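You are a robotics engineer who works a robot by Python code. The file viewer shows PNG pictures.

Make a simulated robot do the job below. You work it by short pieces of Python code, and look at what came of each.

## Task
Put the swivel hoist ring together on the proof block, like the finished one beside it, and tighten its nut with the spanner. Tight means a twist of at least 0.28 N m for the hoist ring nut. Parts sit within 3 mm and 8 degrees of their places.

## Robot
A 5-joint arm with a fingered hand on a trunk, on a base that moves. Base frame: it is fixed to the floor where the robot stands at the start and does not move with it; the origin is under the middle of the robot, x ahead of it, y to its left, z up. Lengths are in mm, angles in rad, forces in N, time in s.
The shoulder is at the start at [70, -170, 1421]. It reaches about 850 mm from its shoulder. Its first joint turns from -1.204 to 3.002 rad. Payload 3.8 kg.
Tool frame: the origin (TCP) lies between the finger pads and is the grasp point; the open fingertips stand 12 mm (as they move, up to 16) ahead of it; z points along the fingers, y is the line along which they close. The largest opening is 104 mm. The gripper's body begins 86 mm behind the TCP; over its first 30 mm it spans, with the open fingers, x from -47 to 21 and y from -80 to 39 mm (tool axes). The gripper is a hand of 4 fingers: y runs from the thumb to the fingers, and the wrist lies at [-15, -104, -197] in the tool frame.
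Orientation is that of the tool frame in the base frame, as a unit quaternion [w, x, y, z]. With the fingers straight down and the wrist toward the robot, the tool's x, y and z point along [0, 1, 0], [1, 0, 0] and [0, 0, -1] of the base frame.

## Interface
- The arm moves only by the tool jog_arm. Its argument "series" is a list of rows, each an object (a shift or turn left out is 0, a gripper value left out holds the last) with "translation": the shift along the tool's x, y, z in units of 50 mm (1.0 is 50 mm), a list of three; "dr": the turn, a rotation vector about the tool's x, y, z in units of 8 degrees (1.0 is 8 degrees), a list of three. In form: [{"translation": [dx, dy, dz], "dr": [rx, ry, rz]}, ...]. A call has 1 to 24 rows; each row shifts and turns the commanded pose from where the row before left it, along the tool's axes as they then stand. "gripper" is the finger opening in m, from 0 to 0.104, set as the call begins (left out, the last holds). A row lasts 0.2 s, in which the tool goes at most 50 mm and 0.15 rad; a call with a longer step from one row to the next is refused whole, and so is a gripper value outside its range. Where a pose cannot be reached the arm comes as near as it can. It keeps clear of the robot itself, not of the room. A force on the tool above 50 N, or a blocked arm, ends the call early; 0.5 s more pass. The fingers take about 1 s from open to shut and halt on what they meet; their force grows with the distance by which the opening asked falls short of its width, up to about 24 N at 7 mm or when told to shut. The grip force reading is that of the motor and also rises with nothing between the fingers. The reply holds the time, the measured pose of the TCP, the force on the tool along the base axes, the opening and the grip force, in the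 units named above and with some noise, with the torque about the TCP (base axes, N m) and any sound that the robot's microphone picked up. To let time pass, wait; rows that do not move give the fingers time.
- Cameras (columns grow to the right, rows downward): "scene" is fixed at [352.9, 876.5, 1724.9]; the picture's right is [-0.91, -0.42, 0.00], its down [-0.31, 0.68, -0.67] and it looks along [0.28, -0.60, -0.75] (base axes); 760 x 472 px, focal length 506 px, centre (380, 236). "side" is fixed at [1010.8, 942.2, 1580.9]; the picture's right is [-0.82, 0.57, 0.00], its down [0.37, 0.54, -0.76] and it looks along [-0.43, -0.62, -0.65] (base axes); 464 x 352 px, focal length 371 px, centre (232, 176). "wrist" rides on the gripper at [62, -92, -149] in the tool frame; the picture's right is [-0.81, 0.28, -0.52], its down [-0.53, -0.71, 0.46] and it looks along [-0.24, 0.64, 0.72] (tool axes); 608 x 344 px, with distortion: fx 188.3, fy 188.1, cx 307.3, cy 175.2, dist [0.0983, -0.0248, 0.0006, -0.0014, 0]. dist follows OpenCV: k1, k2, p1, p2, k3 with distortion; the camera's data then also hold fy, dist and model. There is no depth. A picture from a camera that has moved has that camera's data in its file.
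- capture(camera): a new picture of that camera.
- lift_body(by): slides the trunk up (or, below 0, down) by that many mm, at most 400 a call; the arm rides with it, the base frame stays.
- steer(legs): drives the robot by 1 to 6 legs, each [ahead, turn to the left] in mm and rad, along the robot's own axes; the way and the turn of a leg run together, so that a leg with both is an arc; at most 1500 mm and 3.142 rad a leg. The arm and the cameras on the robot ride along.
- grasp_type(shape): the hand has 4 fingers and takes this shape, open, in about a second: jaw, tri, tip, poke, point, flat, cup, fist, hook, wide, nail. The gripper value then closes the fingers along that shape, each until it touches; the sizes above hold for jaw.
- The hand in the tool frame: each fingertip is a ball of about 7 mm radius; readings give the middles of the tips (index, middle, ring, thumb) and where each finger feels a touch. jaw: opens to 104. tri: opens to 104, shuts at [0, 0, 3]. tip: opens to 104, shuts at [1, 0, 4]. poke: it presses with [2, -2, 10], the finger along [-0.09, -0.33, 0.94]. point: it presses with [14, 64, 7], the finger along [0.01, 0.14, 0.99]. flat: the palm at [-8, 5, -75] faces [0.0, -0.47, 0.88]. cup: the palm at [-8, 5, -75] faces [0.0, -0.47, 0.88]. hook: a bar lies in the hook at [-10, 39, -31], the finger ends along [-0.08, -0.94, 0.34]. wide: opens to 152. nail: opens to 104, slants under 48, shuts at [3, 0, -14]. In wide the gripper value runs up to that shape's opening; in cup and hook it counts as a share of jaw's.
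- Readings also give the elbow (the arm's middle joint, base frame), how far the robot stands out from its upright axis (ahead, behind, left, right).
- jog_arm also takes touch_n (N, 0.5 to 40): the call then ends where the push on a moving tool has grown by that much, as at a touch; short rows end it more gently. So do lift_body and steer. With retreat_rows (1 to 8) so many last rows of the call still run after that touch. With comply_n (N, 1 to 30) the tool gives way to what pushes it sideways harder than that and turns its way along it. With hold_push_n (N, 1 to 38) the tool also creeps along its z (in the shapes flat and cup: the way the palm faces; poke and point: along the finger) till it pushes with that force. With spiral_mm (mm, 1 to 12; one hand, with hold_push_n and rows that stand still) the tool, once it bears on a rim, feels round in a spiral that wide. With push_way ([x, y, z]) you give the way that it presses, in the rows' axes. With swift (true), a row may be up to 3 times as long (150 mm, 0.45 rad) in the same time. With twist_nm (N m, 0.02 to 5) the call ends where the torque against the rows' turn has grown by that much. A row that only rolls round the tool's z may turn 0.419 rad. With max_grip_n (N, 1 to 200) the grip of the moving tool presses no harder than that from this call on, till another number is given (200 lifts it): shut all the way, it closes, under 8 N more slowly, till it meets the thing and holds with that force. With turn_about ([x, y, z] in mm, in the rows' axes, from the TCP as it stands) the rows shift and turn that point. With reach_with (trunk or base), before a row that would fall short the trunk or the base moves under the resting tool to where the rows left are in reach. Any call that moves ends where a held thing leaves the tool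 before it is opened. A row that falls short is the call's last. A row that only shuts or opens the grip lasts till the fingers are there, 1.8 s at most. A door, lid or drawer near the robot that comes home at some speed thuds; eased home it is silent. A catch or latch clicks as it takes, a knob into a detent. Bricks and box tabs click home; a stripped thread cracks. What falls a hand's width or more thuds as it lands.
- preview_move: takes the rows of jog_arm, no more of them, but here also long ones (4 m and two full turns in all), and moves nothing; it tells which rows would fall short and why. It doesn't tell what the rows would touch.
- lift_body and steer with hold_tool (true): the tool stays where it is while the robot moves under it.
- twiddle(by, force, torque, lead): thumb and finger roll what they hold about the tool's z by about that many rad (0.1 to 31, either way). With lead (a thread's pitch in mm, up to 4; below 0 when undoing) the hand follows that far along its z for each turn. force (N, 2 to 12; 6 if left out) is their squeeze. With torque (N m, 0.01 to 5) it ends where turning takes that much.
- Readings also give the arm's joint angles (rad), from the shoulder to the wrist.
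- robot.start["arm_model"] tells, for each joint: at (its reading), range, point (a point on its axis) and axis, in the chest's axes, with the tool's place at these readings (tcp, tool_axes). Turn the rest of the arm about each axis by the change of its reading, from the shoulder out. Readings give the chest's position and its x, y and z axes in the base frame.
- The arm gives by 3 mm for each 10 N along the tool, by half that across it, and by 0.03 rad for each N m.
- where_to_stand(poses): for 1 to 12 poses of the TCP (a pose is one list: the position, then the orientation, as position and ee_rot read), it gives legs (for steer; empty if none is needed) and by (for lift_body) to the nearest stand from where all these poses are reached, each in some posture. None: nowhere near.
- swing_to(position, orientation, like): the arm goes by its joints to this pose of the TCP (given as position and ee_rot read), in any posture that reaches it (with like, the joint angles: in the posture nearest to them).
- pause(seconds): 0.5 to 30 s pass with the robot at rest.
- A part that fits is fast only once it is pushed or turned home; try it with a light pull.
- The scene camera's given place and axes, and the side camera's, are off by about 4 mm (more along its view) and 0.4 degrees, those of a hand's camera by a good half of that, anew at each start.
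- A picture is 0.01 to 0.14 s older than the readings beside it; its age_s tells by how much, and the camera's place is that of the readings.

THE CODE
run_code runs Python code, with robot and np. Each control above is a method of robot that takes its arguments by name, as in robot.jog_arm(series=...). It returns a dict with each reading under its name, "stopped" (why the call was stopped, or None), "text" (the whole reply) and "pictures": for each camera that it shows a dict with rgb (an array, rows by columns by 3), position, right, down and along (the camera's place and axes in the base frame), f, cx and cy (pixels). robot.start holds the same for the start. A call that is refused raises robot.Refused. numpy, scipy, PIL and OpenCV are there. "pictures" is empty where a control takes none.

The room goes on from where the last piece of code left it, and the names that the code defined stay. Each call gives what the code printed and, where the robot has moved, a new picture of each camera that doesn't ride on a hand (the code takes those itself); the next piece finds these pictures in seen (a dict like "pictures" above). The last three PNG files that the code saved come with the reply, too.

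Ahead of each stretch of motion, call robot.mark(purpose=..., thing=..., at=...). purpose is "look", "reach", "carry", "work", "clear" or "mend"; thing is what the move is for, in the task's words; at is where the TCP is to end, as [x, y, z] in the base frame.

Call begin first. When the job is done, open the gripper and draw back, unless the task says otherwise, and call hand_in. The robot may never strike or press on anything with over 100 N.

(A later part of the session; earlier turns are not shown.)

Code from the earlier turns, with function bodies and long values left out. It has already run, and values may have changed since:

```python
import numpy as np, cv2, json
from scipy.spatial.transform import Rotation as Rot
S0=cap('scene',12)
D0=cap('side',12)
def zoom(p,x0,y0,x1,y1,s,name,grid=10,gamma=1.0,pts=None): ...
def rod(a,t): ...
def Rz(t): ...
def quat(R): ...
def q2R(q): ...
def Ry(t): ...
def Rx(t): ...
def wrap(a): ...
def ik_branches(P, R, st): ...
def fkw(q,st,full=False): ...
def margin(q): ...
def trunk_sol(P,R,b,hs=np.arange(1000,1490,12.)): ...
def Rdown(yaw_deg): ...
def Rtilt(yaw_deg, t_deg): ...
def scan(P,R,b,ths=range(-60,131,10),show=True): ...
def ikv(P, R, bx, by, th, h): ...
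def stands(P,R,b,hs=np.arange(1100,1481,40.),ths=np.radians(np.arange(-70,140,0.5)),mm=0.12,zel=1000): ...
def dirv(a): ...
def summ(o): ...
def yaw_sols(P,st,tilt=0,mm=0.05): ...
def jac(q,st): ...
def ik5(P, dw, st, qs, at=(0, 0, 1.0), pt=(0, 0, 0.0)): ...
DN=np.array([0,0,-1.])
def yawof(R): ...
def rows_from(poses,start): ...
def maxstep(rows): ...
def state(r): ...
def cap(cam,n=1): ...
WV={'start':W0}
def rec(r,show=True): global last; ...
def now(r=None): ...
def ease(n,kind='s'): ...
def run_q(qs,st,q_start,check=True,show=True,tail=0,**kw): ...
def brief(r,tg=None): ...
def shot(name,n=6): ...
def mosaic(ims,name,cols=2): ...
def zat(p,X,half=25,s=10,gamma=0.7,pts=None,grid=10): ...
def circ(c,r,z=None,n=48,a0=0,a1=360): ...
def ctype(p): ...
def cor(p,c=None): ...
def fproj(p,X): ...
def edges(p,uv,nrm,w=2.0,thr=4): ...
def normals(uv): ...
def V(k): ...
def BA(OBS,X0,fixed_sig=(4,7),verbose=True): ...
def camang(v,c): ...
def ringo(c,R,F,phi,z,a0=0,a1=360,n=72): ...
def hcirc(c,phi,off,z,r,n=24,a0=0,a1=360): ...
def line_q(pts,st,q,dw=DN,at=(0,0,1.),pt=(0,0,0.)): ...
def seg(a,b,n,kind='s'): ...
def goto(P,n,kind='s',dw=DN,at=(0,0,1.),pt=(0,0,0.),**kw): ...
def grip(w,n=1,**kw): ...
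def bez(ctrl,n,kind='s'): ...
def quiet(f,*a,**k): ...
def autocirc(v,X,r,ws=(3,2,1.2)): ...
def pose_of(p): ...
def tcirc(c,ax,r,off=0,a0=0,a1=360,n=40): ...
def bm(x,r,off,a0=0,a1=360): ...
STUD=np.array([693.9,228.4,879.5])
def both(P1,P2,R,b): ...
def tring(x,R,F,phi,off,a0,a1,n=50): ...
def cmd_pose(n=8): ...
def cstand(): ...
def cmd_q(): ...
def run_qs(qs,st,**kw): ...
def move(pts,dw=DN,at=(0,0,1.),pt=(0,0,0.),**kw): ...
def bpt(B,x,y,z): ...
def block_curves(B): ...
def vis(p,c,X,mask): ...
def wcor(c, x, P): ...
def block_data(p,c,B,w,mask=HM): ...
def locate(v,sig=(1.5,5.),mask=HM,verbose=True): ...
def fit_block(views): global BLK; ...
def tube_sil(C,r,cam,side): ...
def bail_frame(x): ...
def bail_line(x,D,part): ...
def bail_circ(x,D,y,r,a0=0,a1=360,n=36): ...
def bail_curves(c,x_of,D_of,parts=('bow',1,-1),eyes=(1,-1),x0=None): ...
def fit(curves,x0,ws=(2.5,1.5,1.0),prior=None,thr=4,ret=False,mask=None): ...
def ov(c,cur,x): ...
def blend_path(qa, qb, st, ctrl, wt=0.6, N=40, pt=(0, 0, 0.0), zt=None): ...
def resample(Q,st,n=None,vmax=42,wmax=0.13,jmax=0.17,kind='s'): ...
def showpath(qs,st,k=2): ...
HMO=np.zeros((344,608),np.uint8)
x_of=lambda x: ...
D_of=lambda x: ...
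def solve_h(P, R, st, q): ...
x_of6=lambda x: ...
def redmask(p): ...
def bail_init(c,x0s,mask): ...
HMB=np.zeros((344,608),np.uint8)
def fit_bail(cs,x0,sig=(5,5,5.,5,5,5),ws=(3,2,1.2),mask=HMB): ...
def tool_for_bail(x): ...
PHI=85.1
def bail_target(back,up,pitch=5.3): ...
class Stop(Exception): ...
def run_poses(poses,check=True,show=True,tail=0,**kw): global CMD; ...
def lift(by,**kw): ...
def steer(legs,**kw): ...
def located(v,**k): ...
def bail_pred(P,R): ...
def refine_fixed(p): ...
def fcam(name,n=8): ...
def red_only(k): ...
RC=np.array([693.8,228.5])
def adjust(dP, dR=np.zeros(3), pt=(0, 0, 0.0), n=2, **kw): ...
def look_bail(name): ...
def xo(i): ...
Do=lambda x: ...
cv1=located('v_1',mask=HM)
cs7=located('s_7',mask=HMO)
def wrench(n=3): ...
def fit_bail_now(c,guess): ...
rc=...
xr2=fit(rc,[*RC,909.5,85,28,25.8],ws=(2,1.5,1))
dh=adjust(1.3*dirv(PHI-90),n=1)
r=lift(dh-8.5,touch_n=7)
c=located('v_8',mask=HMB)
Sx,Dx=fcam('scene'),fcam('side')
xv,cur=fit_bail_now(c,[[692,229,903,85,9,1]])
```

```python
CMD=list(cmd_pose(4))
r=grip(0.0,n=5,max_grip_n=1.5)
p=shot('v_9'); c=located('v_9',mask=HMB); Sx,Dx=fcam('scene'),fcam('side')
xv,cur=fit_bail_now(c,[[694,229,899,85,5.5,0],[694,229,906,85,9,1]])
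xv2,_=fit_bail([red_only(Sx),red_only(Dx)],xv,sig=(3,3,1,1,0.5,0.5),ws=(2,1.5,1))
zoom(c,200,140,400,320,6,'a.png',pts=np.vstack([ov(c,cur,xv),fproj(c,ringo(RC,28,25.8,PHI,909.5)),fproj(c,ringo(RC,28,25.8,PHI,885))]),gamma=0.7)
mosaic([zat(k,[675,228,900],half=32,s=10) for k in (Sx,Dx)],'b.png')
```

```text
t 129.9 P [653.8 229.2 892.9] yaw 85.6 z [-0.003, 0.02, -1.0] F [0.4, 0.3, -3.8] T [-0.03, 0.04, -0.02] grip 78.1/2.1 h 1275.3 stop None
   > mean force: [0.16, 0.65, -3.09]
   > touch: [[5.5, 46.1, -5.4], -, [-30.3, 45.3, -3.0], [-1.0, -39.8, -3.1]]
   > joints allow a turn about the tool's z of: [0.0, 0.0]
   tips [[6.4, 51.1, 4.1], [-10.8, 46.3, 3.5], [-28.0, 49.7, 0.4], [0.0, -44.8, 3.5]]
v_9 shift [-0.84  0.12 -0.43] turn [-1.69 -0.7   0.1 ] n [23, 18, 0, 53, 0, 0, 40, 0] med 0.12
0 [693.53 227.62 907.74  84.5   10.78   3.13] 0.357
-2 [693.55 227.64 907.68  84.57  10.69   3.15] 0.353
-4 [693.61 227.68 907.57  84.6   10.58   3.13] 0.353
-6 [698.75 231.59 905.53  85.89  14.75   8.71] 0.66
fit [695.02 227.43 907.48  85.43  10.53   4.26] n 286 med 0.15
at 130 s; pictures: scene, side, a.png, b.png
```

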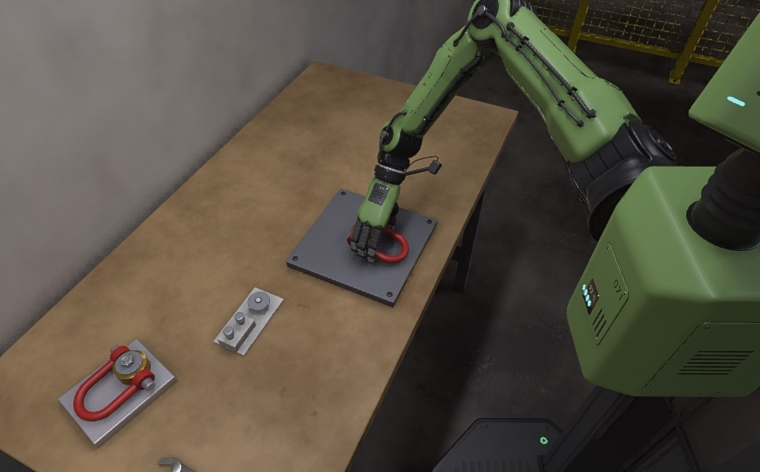

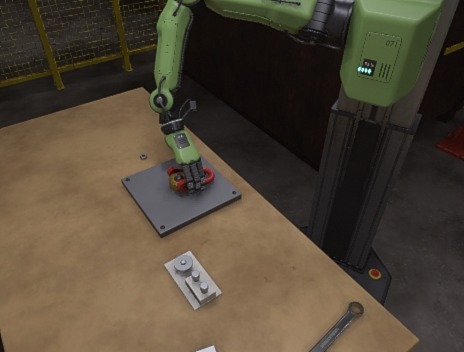

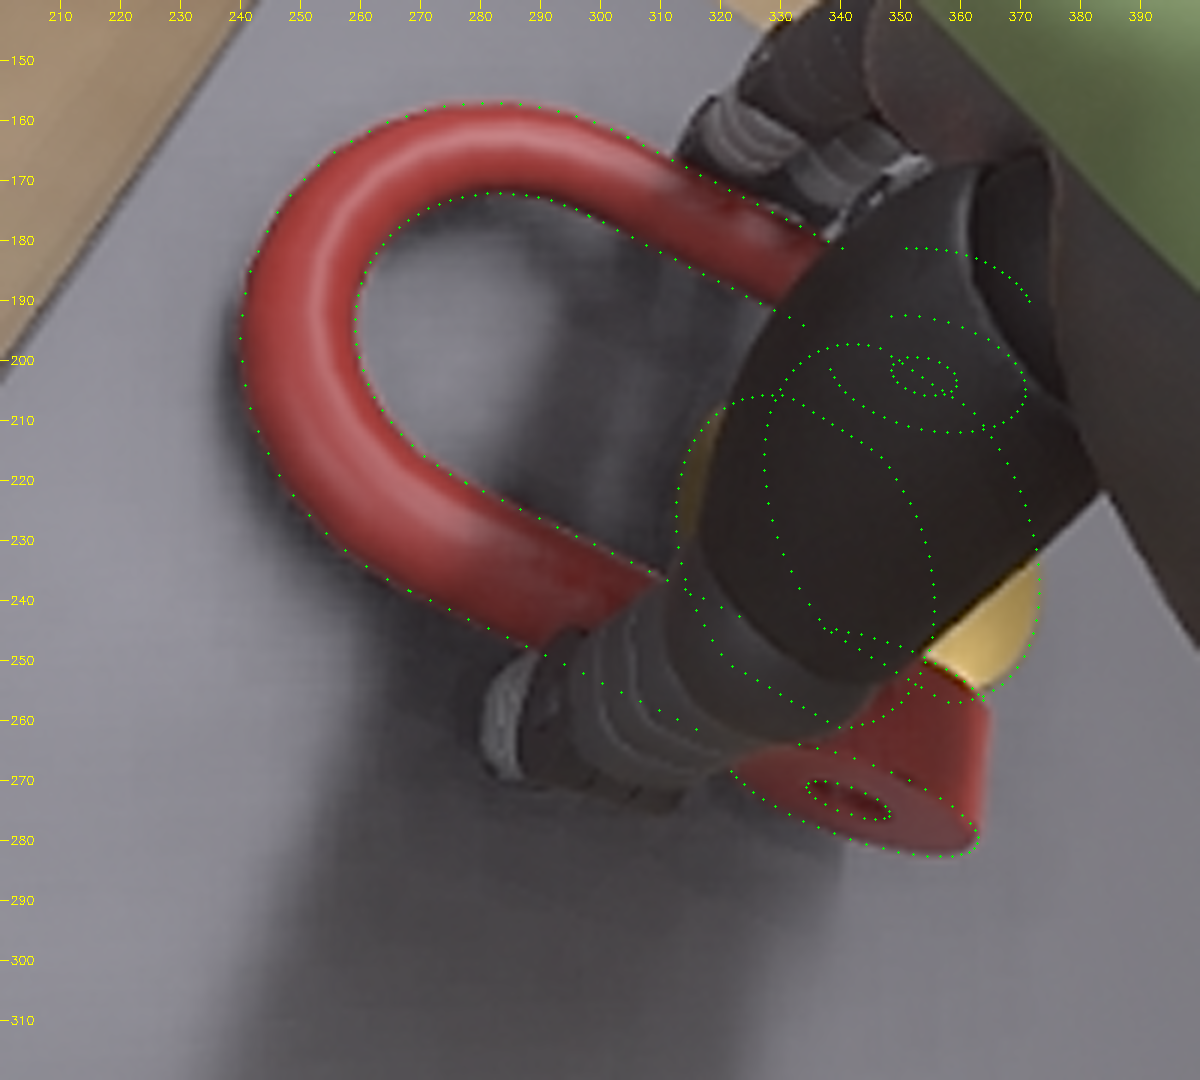

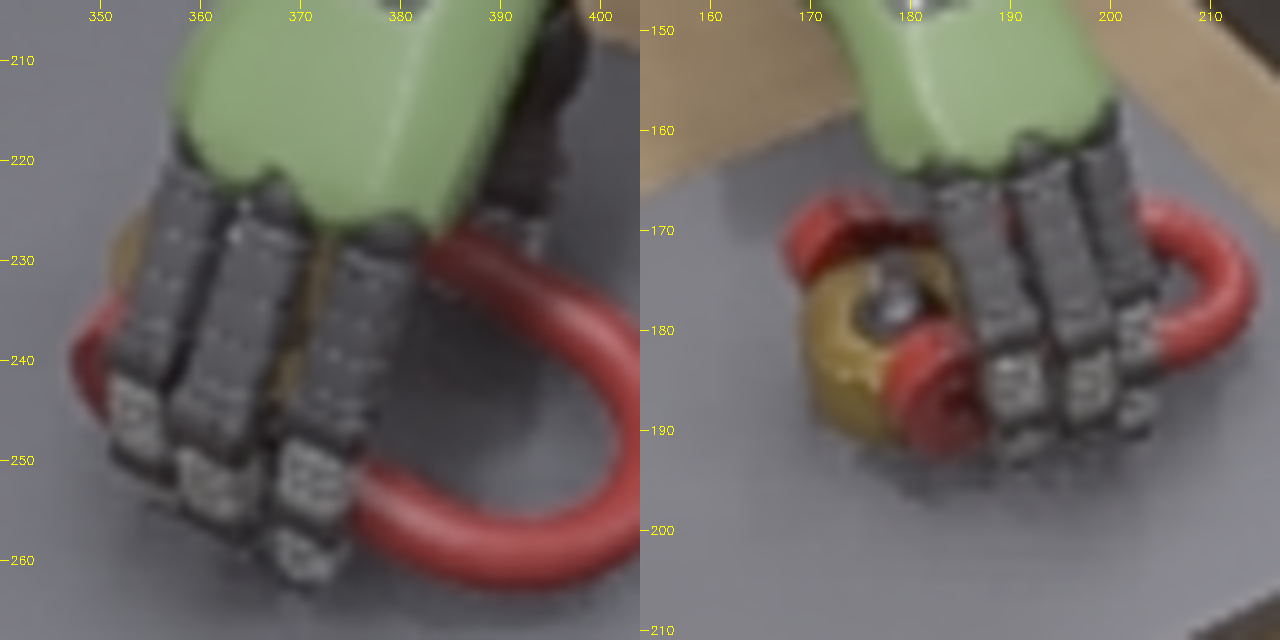

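```python
r=grip(0.089,n=3)
p=shot('v_10'); c=located('v_10',mask=HMB); Sx,Dx=fcam('scene'),fcam('side')
xv,cur=fit_bail_now(c,[[695,228,898,85,5.3,0]])
xv2,_=fit_bail([red_only(Sx),red_only(Dx)],xv,sig=(3,3,1,1,0.5,0.5),ws=(2,1.5,1))
zoom(c,200,140,400,320,6,'a.png',pts=np.vstack([ov(c,cur,xv),fproj(c,ringo(RC,28,25.8,PHI,909.5)),fproj(c,ringo(RC,28,25.8,PHI,885))]),gamma=0.7)
mosaic([zat(k,[675,228,900],half=32,s=10) for k in (Sx,Dx)],'b.png')
```

```text
t 131.3 P [654.7 229.  891.9] yaw 85.6 z [-0.001, 0.02, -1.0] F [0.1, 0.3, 0.7] T [-0.03, -0.01, -0.01] grip 87.4/0.0 h 1272.5 stop None
   > mean force: [0.09, 0.32, -0.64]
   > joints allow a turn about the tool's z of: [0.0, 0.0]
   tips [[5.8, 52.4, 3.8], [-10.9, 52.1, 3.7], [-28.1, 52.9, 0.5], [-0.8, -53.0, 2.9]]
v_10 shift [-1.02  0.57 -1.98] turn [0.46 4.78 8.51] n [23, 17, 0, 49, 0, 0, 40, 0] med 0.17
0 [695.61 227.62 898.37  84.87   4.51  -0.6 ] 0.474
-2 [695.56 227.62 898.36  84.58   4.79  -0.53] 0.475
-4 [695.63 227.8  897.79  84.76   4.41  -0.46] 0.476
-6 [698.87 228.35 896.75  84.97   5.8   -0.7 ] 0.723
fit [696.19 227.73 897.57  84.92   4.7    0.64] n 287 med 0.23
at 131 s; pictures: scene, side, a.png, b.png
```

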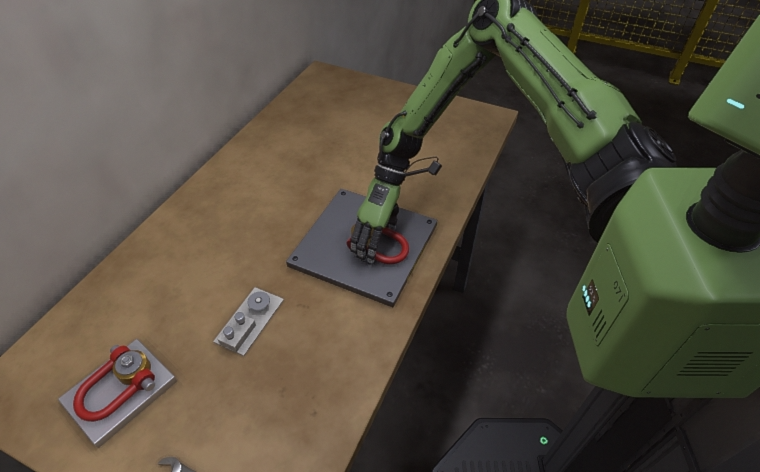

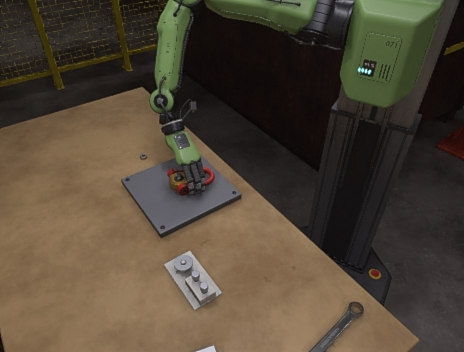

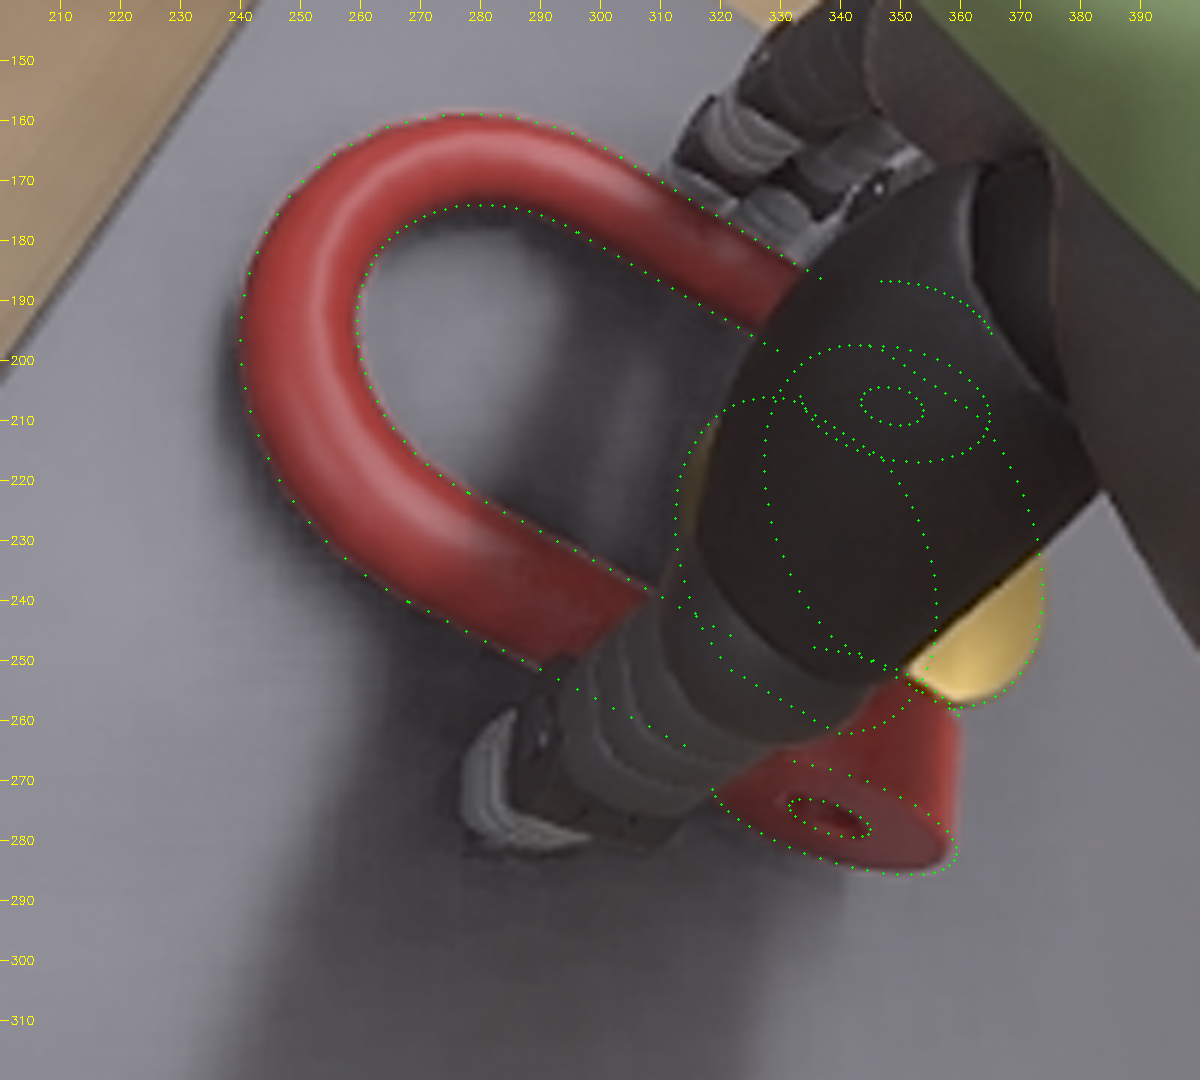

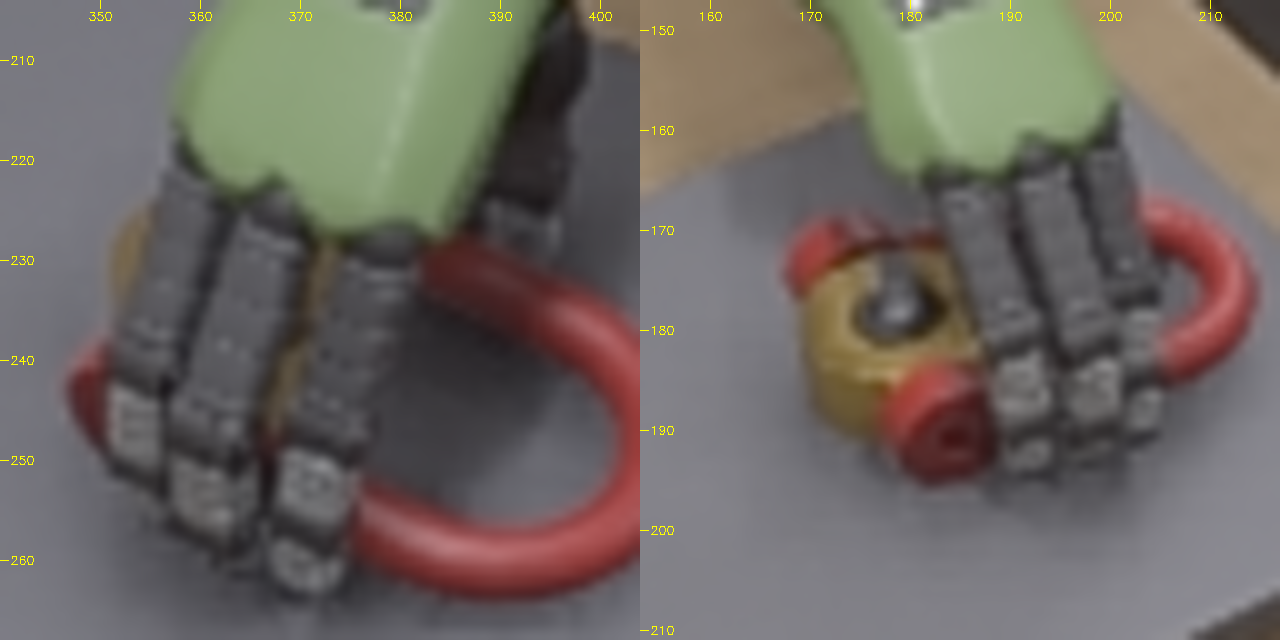

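```python
p=shot('v_11',12); c=located('v_11',mask=HMB)
ZA=897.8; ZT=909.8; ZB=885.8
def eyec(x,off,r,a0=0,a1=360,n=30,phi=85.): return hcirc([x[0],x[1]],phi,off,ZA,r,n,a0,a1)
# hcirc angle 0 points toward the bow
cur=[(c,lambda x:eyec(x,-42.6,x[2],100,340)),(c,lambda x:eyec(x,-42.6,x[3])),(c,lambda x:eyec(x,-27.4,x[2],150,185,8))]
xe=fit(cur,[694.6,227.7,16.5,5.5],ws=(2,1.5,1),thr=2)
cr=[(c,lambda x:ringo(x,x[2],25.8,PHI,ZT,-72,-5,30)),(c,lambda x:ringo(x,x[2],25.8,PHI,ZB,140,185,14))]
xr=fit(cr,[*RC,27.8],ws=(2,1.5,1),thr=2,prior=lambda x:(x[2]-27.8)/0.3)
zoom(c,300,195,385,295,11,'a.png',pts=np.vstack([ov(c,cur,xe),ov(c,cr,xr)]),gamma=0.55)
print('offset along bail',(xe[:2]-xr[:2])@dirv(PHI-90)[:2],'across',(xe[:2]-xr[:2])@dirv(PHI)[:2])
Dx=fcam('side',16)
cur=[(Dx,lambda x:eyec(x,42.6,x[2],130,340)),(Dx,lambda x:eyec(x,27.4,x[2],60,170)),(Dx,lambda x:eyec(x,-42.6,x[2],90,190))]
xe2=fit(cur,[694.6,227.7,16.5],ws=(1.5,1),thr=2,prior=lambda x:(x[2]-16.6)/0.3)
cr=[(Dx,lambda x:ringo(x,x[2],25.8,PHI,ZT,-50,-10,12)),(Dx,lambda x:ringo(x,x[2],25.8,PHI,ZB,-10,40,14)),(Dx,lambda x:circ(x,13.6,ZT,a0=-60,a1=180))]
xr2=fit(cr,[*RC,27.8],ws=(1.5,1),thr=2,prior=lambda x:(x[2]-27.8)/0.3)
print('offset along bail',(xe2[:2]-xr2[:2])@dirv(PHI-90)[:2],'across',(xe2[:2]-xr2[:2])@dirv(PHI)[:2])
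zoom(Dx,160,162,200,200,24,'b.png',pts=np.vstack([ov(Dx,cur,xe2),ov(Dx,cr,xr2)]),gamma=0.7)
```

```text
v_11 shift [-1.04  0.72 -2.04] turn [0.27 4.43 8.58] n [23, 17, 0, 49, 0, 0, 40, 0] med 0.17
fit [694.78 227.73  16.57   6.46] n 55 med 0.12
fit [694.29 229.67  27.81] n 43 med 0.11
offset along bail 0.6570138301731157 across -1.8961352511675162
fit [696.3  227.63  16.41] n 87 med 0.17
fit [694.36 227.65  27.8 ] n 73 med 0.13
offset along bail 1.9345582251510596 across 0.1444045548695168
at 131 s; pictures: a.png, b.png
```

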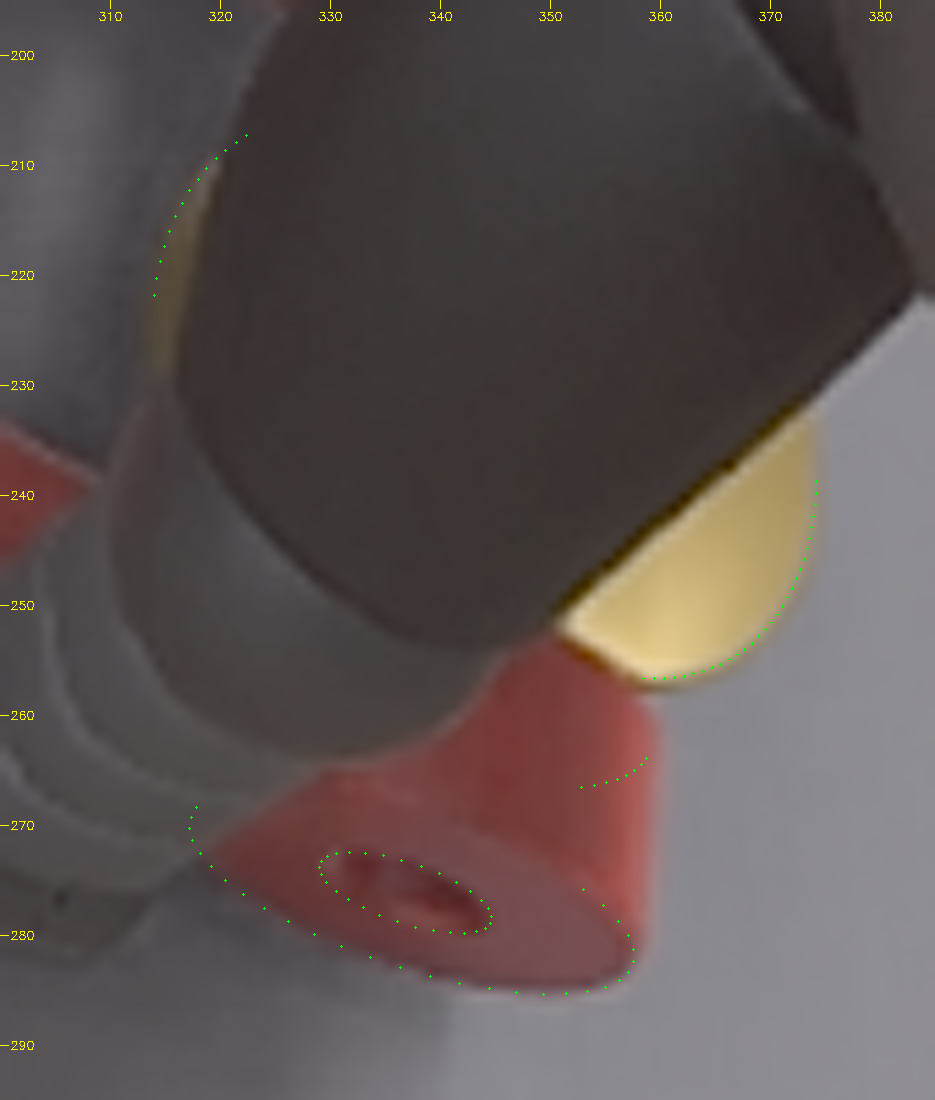

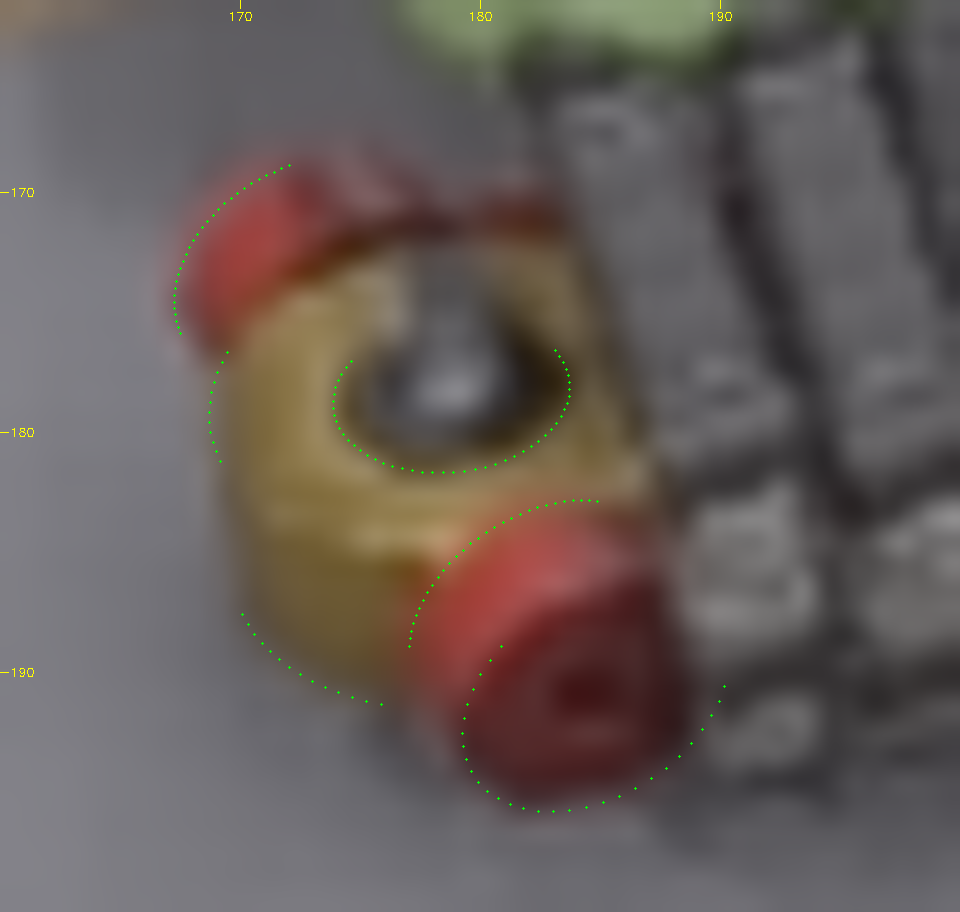

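```python
robot.mark(purpose='clear',thing='bail',at=[654,229,985])
r=grip(0.100,n=1,max_grip_n=200)
r=lift(95)
p=shot('v_12',10); c=located('v_12',mask=HMO); Sx,Dx=fcam('scene',12),fcam('side',12)
zoom(c,200,140,400,320,6,'a.png',gamma=0.7)
mosaic([zat(k,[675,228,900],half=32,s=10) for k in (Sx,Dx)],'b.png')
# pins from the wrist pictures taken earlier
cs=[located(v,verbose=False) for v in ('s_1','s_2','s_6')]
mosaic([zat(k,[812,530,890],half=28,s=10) for k in cs],'c.png',3)
```

```text
t 131.9 P [654.7 228.9 891.8] yaw 85.6 z [-0.001, 0.02, -1.0] F [0.3, -0.1, -0.4] T [-0.06, 0.01, 0.01] grip 97.4/0.0 h 1272.5 stop None
   > mean force: [0.18, 0.16, 0.34]
   > joints allow a turn about the tool's z of: [0.0, 0.0]
   tips [[5.6, 54.9, 3.6], [-11.4, 56.8, 4.4], [-28.3, 57.9, 0.3], [0.6, -57.7, 2.5]]
t 133.6 P [652.7 228.2 986.1] yaw 85.6 z [-0.001, 0.024, -1.0] F [0.5, -0.7, 0.4] T [-0.02, 0.01, -0.04] grip 100.5/0.1 h 1367.3 stop None err [-1.14 -0.3  -0.  ] [0.003, 0.002, -0.0]
v_12 shift [-0.04 -0.84 -0.38] turn [6.99 6.44 2.08] n [37, 30, 0, 58, 0, 0, 40, 17] med 0.13
at 134 s; pictures: scene, side, a.png, b.png, c.png
```

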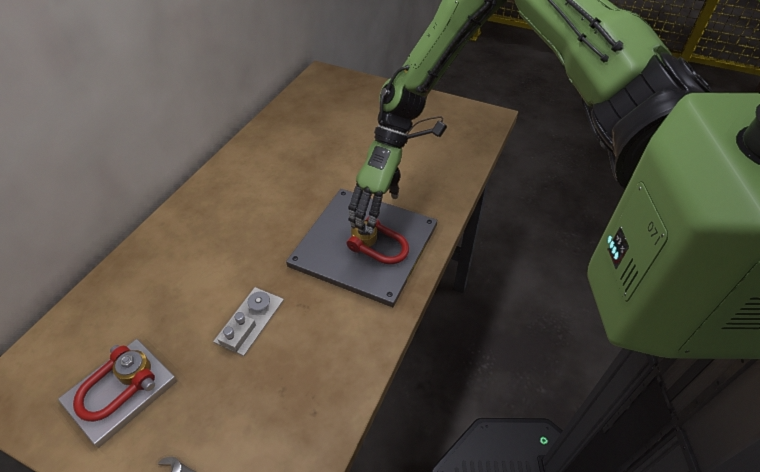

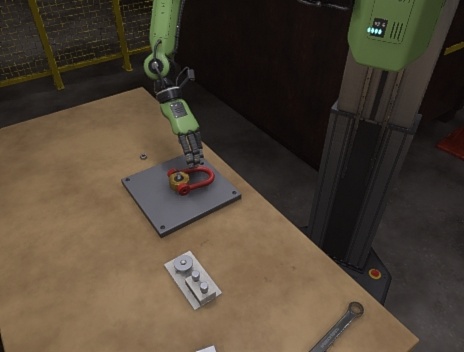

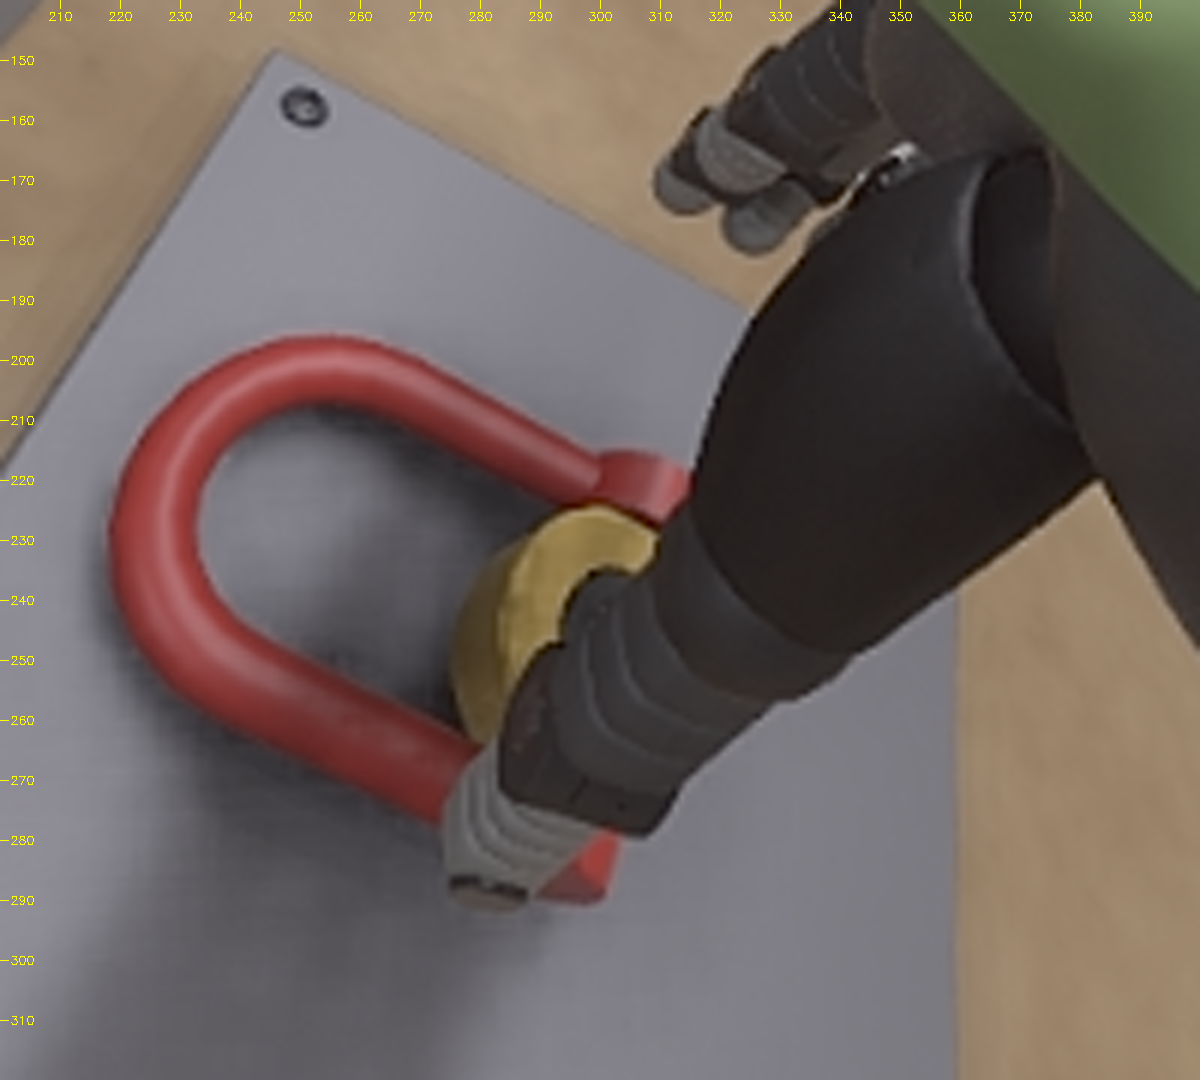

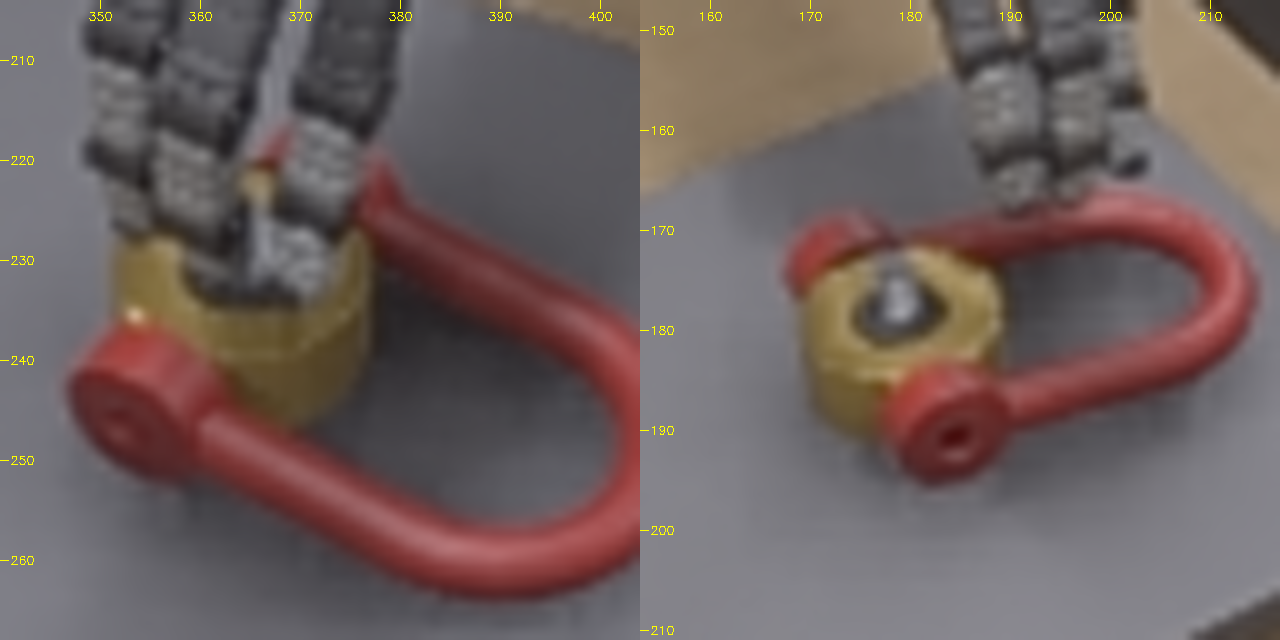

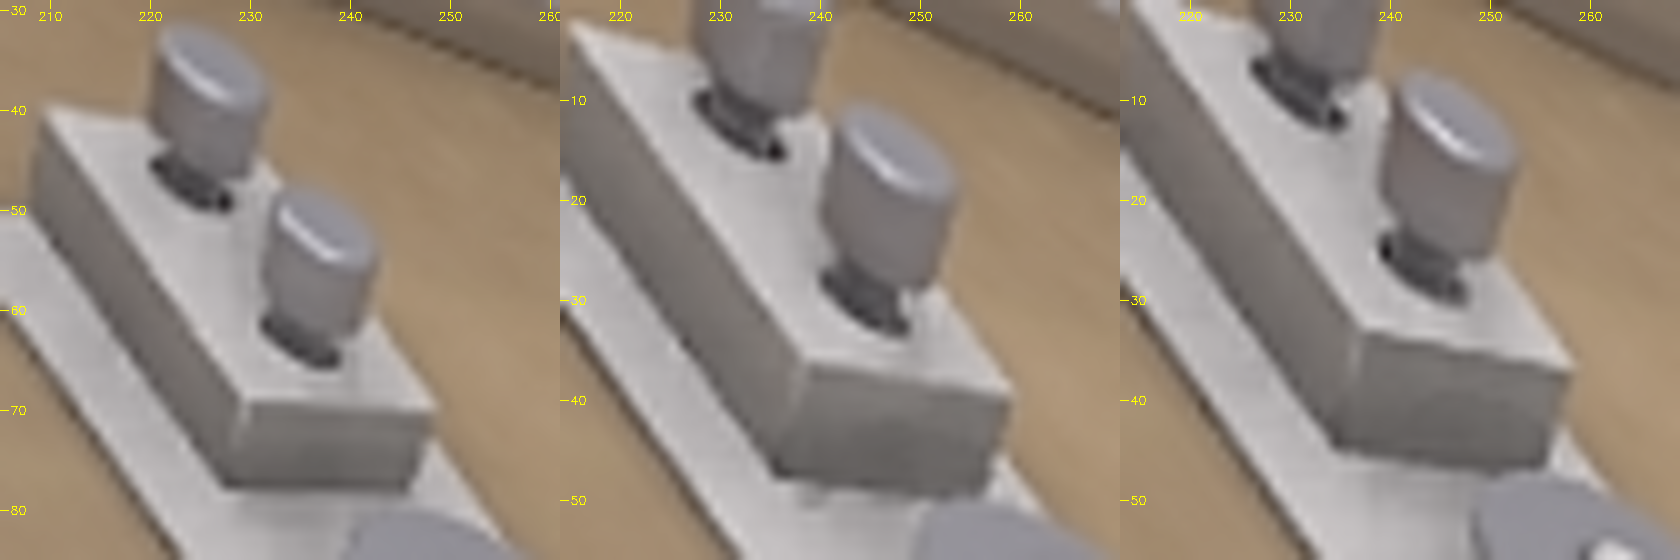

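```python
S0f=wcor(cor(S0),np.zeros(6),STUD); D0f=wcor(cor(D0),np.zeros(6),STUD)
def cyl_curves(k,fx,fr,fz0,fz1):
    a=camang(k,fx(X0_))
    return [(k,lambda x:circ(fx(x),fr(x),fz1(x),a0=a+95,a1=a+265,n=16)),(k,lambda x:circ(fx(x),fr(x),fz0(x),a0=a-70,a1=a+70,n=14)),
            (k,lambda x:np.array([[*(fx(x)+fr(x)*dirv(a+90)[:2]),z] for z in np.linspace(fz0(x)+1,fz1(x)-1,8)])),(k,lambda x:np.array([[*(fx(x)+fr(x)*dirv(a-90)[:2]),z] for z in np.linspace(fz0(x)+1,fz1(x)-1,8)]))]
X0_=np.array([812.2,518.8,812.1,553.5,8,890,906.3])
cs=[cor(WV[v]) for v in ('s_1','s_2','s_3','s_6','s_7')]+[S0f,D0f]
cur=[]
for k in cs:
    for i in (0,2): cur+=cyl_curves(k,lambda x,i=i:x[i:i+2],lambda x:x[4],lambda x:x[5],lambda x:x[6])
xp=fit(cur,X0_,ws=(2,1.5,1),thr=3)
mosaic([zat(k,[812,530,890],half=28,s=10,pts=ov(k,cur,xp)) for k in (cs[0],cs[1],cs[-2])],'c.png',3)
AXZ=897.8; BC=np.array([695.0,227.8]); 
def pin_pose(side,alpha,dist,roll=0):
    # side 'L': pushed along +PHI; dist = pinch point's distance from the centre
    u=dirv(PHI) if side=='L' else -dirv(PHI)
    R=Rtilt(PHI-90,(90-alpha)*(1 if side=='L' else -1)); R=rod(u,np.radians(roll))@R
    pp=np.r_[BC,AXZ]-dist*u
    return pp-R@np.array([0.5,0,3.7]),R,u
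st=now()[0]
for side,al,ths in (('L',55,range(8,50,6)),('L',45,range(8,50,6)),('R',40,range(50,95,6)),('R',45,range(50,95,6))):
    print(side,al)
    for th in ths:
        P,R,u=pin_pose(side,al,66)
        for h,q,s in trunk_sol(P,R,(st[0],st[1],np.radians(th))):
            stt=[st[0],st[1],np.radians(th),h]; o=[]
            for dist in (88,53):
                Pd,Rd,_=pin_pose(side,al,dist); qq,e=ik5(Pd+Rd@np.array([0.5,0,3.7]),u,stt,q,at=R.T@u,pt=(0.5,0,3.7))
                o.append((round(float(np.degrees(Rot.from_matrix(fkw(qq,stt)[1]@R.T).as_rotvec()@u)),1),round(float(e),2)))
            p_,R_,Jv,Jw=jac(q,stt); U=np.linalg.svd(np.vstack([Jv,300*Jw]))[0][:,5]
            print('  th',th,'h %.0f'%h,q,'roll',o,'n',U[:3],'m',U[3:],'elb',fkw(q,stt,True)[2][2].round())
```

```text
fit [812.81 520.05 812.91 555.11   8.76 890.69 904.28] n 459 med 0.26
L 55
  th 8 h 1148 [-0.62  1.97  1.93 -0.02  2.56] roll [(-12.2, 16.07), (14.0, 3.65)] n [ 0.72  0.38 -0.52] m [ 0.21 -0.1   0.17] elb [ 378.  -52. 1237.]
  th 14 h 1223 [-0.7   1.71  1.86 -0.05  2.36] roll [(31.2, 0.0), (-13.4, 0.0)] n [ 0.68  0.36 -0.62] m [ 0.12 -0.01  0.12] elb [ 385.  -58. 1241.]
  th 20 h 1285 [-0.74  1.48  1.75 -0.02  2.2 ] roll [(10.8, 0.0), (-5.1, 0.0)] n [-0.65 -0.32  0.66] m [-0.06 -0.15 -0.14] elb [ 384.  -50. 1244.]
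  th 26 h 1343 [-0.74  1.28  1.61  0.05  2.06] roll [(3.3, 0.0), (-2.2, 0.0)] n [ 0.61  0.24 -0.65] m [0.04 0.33 0.22] elb [ 381.  -30. 1250.]
  th 32 h 1397 [-0.72  1.09  1.42  0.15  1.95] roll [(1.3, 0.0), (-1.0, 0.0)] n [ 0.55  0.13 -0.59] m [0.06 0.47 0.32] elb [ 383.   -2. 1260.]
  th 38 h 1449 [-0.66  0.93  1.19  0.29  1.86] roll [(0.2, 0.0), (-0.3, 0.0)] n [ 0.49  0.02 -0.53] m [0.12 0.54 0.41] elb [ 390.   36. 1271.]
L 45
  th 8 h 1125 [-0.54  1.84  1.88  0.13  2.58] roll [(24.4, 0.0), (-20.8, 0.0)] n [ 0.78  0.32 -0.44] m [ 0.2  -0.01  0.23] elb [ 352.  -69. 1187.]
  th 14 h 1211 [-0.64  1.59  1.79  0.13  2.37] roll [(14.8, 0.0), (-8.1, 0.0)] n [ 0.72  0.29 -0.57] m [0.15 0.08 0.22] elb [ 360.  -67. 1198.]
  th 20 h 1279 [-0.68  1.37  1.65  0.18  2.21] roll [(5.2, 0.0), (-3.5, 0.0)] n [ 0.66  0.23 -0.62] m [0.12 0.19 0.28] elb [ 362.  -52. 1209.]
  th 26 h 1338 [-0.68  1.19  1.49  0.27  2.09] roll [(2.1, 0.0), (-1.7, 0.0)] n [ 0.6   0.14 -0.62] m [0.12 0.3  0.36] elb [ 367.  -27. 1221.]
  th 32 h 1391 [-0.66  1.03  1.28  0.39  1.99] roll [(0.6, 0.0), (-0.7, 0.0)] n [ 0.53  0.04 -0.6 ] m [0.14 0.38 0.44] elb [ 375.    5. 1234.]
  th 38 h 1437 [-0.6   0.9   1.04  0.54  1.92] roll [(-0.6, 0.0), (0.0, 0.0)] n [ 0.47 -0.07 -0.56] m [0.19 0.4  0.51] elb [ 390.   44. 1246.]
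  th 44 h 1474 [-0.52  0.79  0.74  0.72  1.87] roll [(-2.9, 0.0), (0.8, 0.0)] n [ 0.44 -0.19 -0.56] m [0.27 0.33 0.52] elb [ 411.   91. 1253.]
R 40
  th 62 h 1337 [-0.51  0.92  1.89 -1.92  1.1 ] roll [(-3.3, 0.0), (1.8, 0.0)] n [-0.15  0.42 -0.46] m [-0.58 -0.49  0.13] elb [ 528.  193. 1142.]
  th 68 h 1390 [-0.58  0.86  1.72 -1.78  1.21] roll [(-2.2, 0.0), (1.1, 0.0)] n [-0.17  0.3  -0.49] m [-0.53 -0.55  0.24] elb [ 527.  218. 1188.]
  th 74 h 1435 [-0.62  0.79  1.55 -1.64  1.3 ] roll [(-1.4, 0.0), (0.7, 0.0)] n [-0.18  0.21 -0.49] m [-0.48 -0.59  0.34] elb [ 525.  246. 1224.]
  th 80 h 1475 [-0.63  0.72  1.36 -1.51  1.37] roll [(-0.9, 0.0), (0.4, 0.0)] n [-0.18  0.13 -0.48] m [-0.42 -0.61  0.41] elb [ 520.  279. 1252.]
R 45
  th 56 h 1307 [-0.41  0.93  2.   -1.96  1.01] roll [(-4.0, 0.0), (2.2, 0.0)] n [-0.13  0.49 -0.41] m [-0.6  -0.47  0.04] elb [ 517.  169. 1109.]
  th 62 h 1367 [-0.53  0.89  1.84 -1.8   1.16] roll [(-2.6, 0.0), (1.4, 0.0)] n [-0.17  0.37 -0.46] m [-0.55 -0.55  0.16] elb [ 519.  189. 1167.]
  th 68 h 1415 [-0.6   0.83  1.68 -1.66  1.27] roll [(-1.7, 0.0), (0.9, 0.0)] n [-0.19  0.26 -0.48] m [-0.49 -0.6   0.26] elb [ 520.  214. 1210.]
  th 74 h 1457 [-0.63  0.77  1.51 -1.53  1.36] roll [(-1.1, 0.0), (0.5, 0.0)] n [-0.2   0.17 -0.48] m [-0.42 -0.64  0.35] elb [ 520.  243. 1244.]
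at 134 s; pictures: c.png
```

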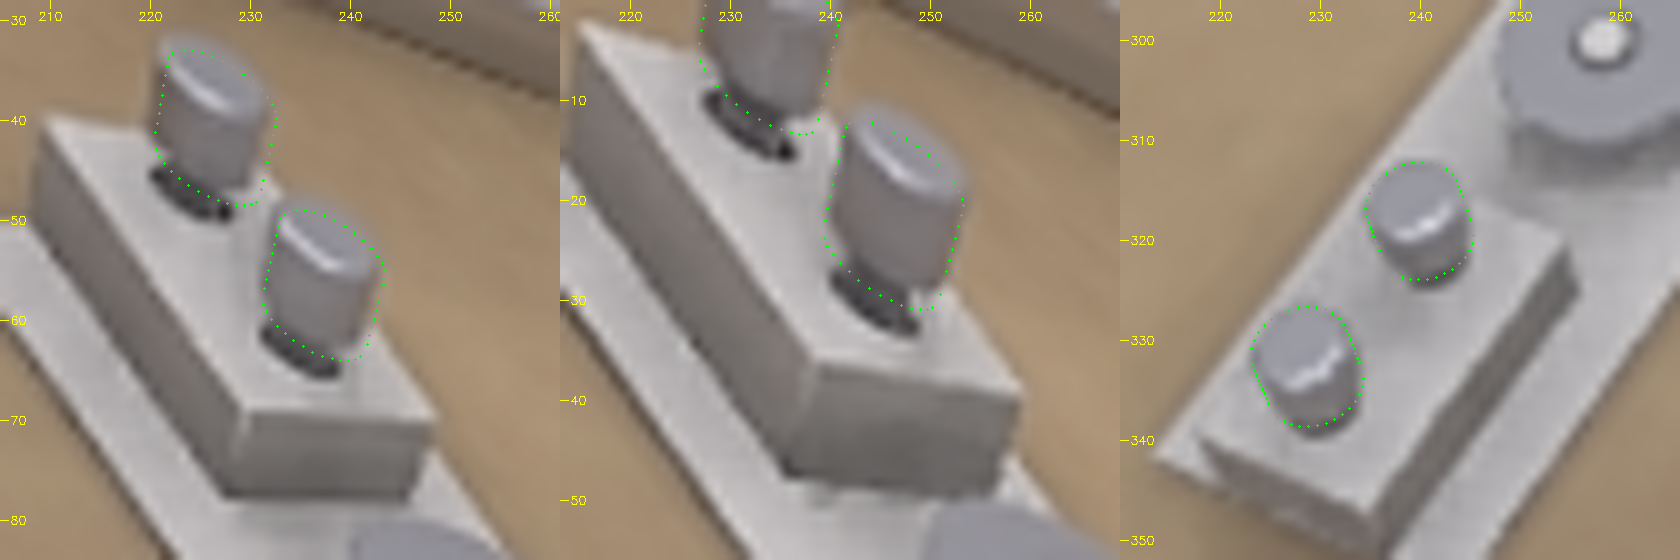

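```python
PIN1=np.array([812.5,519.5,906.]); PIN2=np.array([812.6,554.5,906.])
PP=np.array([0.5,0,3.7])
def pick_sols(pin,t,st,zs=(900,945)):
    at=Rtilt(0,t).T@DN; out=[]
    rng=np.random.default_rng(0)
    for k in range(40):
        q,e=ik5(np.array([pin[0],pin[1],zs[0]]),DN,st,rng.uniform([-1,-0.2,0.6,-1.9,-2.5],[1,2.3,2.2,1.5,2.5]),at=at,pt=PP)
        q=wrap(q)
        if e<0.01 and margin(q)>0.1 and not any(np.abs(q-o).max()<0.05 for o in out): out.append(q)
    for q in out:
        q2,e=ik5(np.array([pin[0],pin[1],zs[1]]),DN,st,q,at=at,pt=PP)
        print('    yaw %.0f'%yawof(fkw(q,st)[1]),q,'up: yaw %.0f'%yawof(fkw(q2,st)[1]),round(e,2),'elb',fkw(q,st,True)[2][2].round())
for th,h in ((24.7,1367),(50,1400),(60,1400),(68,1400)):
    print('R pick',th,h); pick_sols(PIN1,42,[st[0],st[1],np.radians(th),h])
for th,h in ((33,1400),(68,1400)):
    print('L pick',th,h); pick_sols(PIN2,-52,[st[0],st[1],np.radians(th),h])
```

```text
R pick 24.7 1367
    yaw -21 [ 0.29  0.07  1.34 -0.7   1.07] up: yaw -21 0.0 elb [ 401.  308. 1051.]
R pick 50 1400
    yaw -18 [-0.09  0.6   1.44 -0.56  1.75] up: yaw -21 0.0 elb [ 466.  228. 1118.]
R pick 60 1400
    yaw -7 [-0.35  0.85  1.41 -0.32  2.05] up: yaw -5 0.0 elb [ 521.  208. 1180.]
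R pick 68 1400
    yaw 13 [-0.53  1.01  1.16  0.19  2.12] up: yaw 25 0.0 elb [ 567.  236. 1229.]
L pick 33 1400
    yaw 76 [ 0.26  0.07  1.26 -0.46 -1.06] up: yaw 76 0.0 elb [ 403.  342. 1080.]
L pick 68 1400
    yaw 111 [-0.48  0.95  1.31  0.2  -0.16] up: yaw 125 0.0 elb [ 557.  240. 1211.]
at 134 s; pictures: none, as the robot has not moved
```

```python
robot.mark(purpose='reach',thing='pin',at=[812,517,903])
r=rec(robot.grasp_type(shape='tip'),False); brief(r); print(r['fingertips'])
CMD=list(cmd_pose(4)); st,qc,res=cmd_q(); print(res)
AL=42; ATR=Rtilt(0,AL).T@DN
qH,e=ik5(PIN1+[0,0,40],DN,st,[0.29,0.07,1.34,-0.7,1.07],at=ATR,pt=PP); PH=fkw(qH,st)[0]; Pu=CMD[0]
Q=blend_path(qc,qH,st,[Pu,Pu+[50,20,20],PH+[-10,-90,55],PH])
qs=resample(Q,st); print(len(qs))
if len(qs)>24: qs=resample(Q,st,24,kind='l')
showpath(qs,st)
CAMT=np.array([62,-92,-149.])
print([ (fkw(x,st)[0]+fkw(x,st)[1]@CAMT).round()[2] for x in qs])
```

```text
t 134.5 P [652.5 228.  987.3] yaw 85.6 z [-0.001, 0.024, -1.0] F [0.4, 1.3, -0.5] T [0.02, 0.0, 0.03] grip 90.3/0.1 h 1367.4 stop None
[[0.0, 58.1, 2.3], [-9.5, -3.0, -45.3], [-25.3, -6.5, -50.7], [0.7, -59.1, 1.8]]
[ 0.1   0.06 -0.12  0.05  0.04  0.02]
23
  P [656. 228. 989.] z [ 0.02  0.05 -1.  ] yaw 83 q [-0.92  1.91  1.72  0.46  1.07] elb [ 508.   32. 1411.]
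  P [662. 231. 991.] z [ 0.07  0.11 -0.99] yaw 77 q [-0.86  1.79  1.75  0.39  1.07] elb [ 483.    8. 1393.]
  P [670. 238. 994.] z [ 0.15  0.2  -0.97] yaw 69 q [-0.78  1.64  1.79  0.31  1.07] elb [ 451.  -14. 1362.]
  P [682. 249. 996.] z [ 0.23  0.28 -0.93] yaw 59 q [-0.69  1.45  1.83  0.2   1.06] elb [ 415.  -29. 1317.]
  P [695. 265. 998.] z [ 0.32  0.35 -0.88] yaw 47 q [-0.58  1.25  1.86  0.09  1.06] elb [ 380.  -29. 1260.]
  P [712. 288. 999.] z [ 0.4   0.42 -0.81] yaw 32 q [-0.46  1.02  1.88 -0.04  1.06] elb [ 350.   -7. 1196.]
  P [731. 317. 999.] z [ 0.46  0.47 -0.75] yaw 14 q [-0.34  0.79  1.89 -0.18  1.05] elb [ 332.   37. 1133.]
  P [753. 355. 995.] z [ 0.49  0.51 -0.71] yaw -2 q [-0.2   0.57  1.87 -0.34  1.04] elb [ 328.  100. 1081.]
  P [775. 402. 988.] z [ 0.47  0.55 -0.69] yaw -14 q [-0.05  0.37  1.81 -0.5   1.04] elb [ 340.  172. 1050.]
  P [795. 451. 976.] z [ 0.41  0.59 -0.7 ] yaw -19 q [ 0.09  0.22  1.71 -0.65  1.05] elb [ 363.  236. 1040.]
  P [807. 491. 961.] z [ 0.32  0.62 -0.72] yaw -21 q [ 0.22  0.13  1.59 -0.77  1.06] elb [ 386.  281. 1045.]
  P [811. 517. 948.] z [ 0.24  0.62 -0.74] yaw -21 q [ 0.3   0.08  1.49 -0.86  1.08] elb [ 403.  307. 1052.]
[np.float64(1132.0), np.float64(1129.0), np.float64(1124.0), np.float64(1119.0), np.float64(1112.0), np.float64(1106.0), np.float64(1098.0), np.float64(1091.0), np.float64(1085.0), np.float64(1080.0), np.float64(1075.0), np.float64(1073.0), np.float64(1073.0), np.float64(1074.0), np.float64(1077.0), np.float64(1082.0), np.float64(1087.0), np.float64(1092.0), np.float64(1097.0), np.float64(1099.0), np.float64(1101.0), np.float64(1101.0), np.float64(1101.0)]
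at 137 s; pictures: scene, side
```

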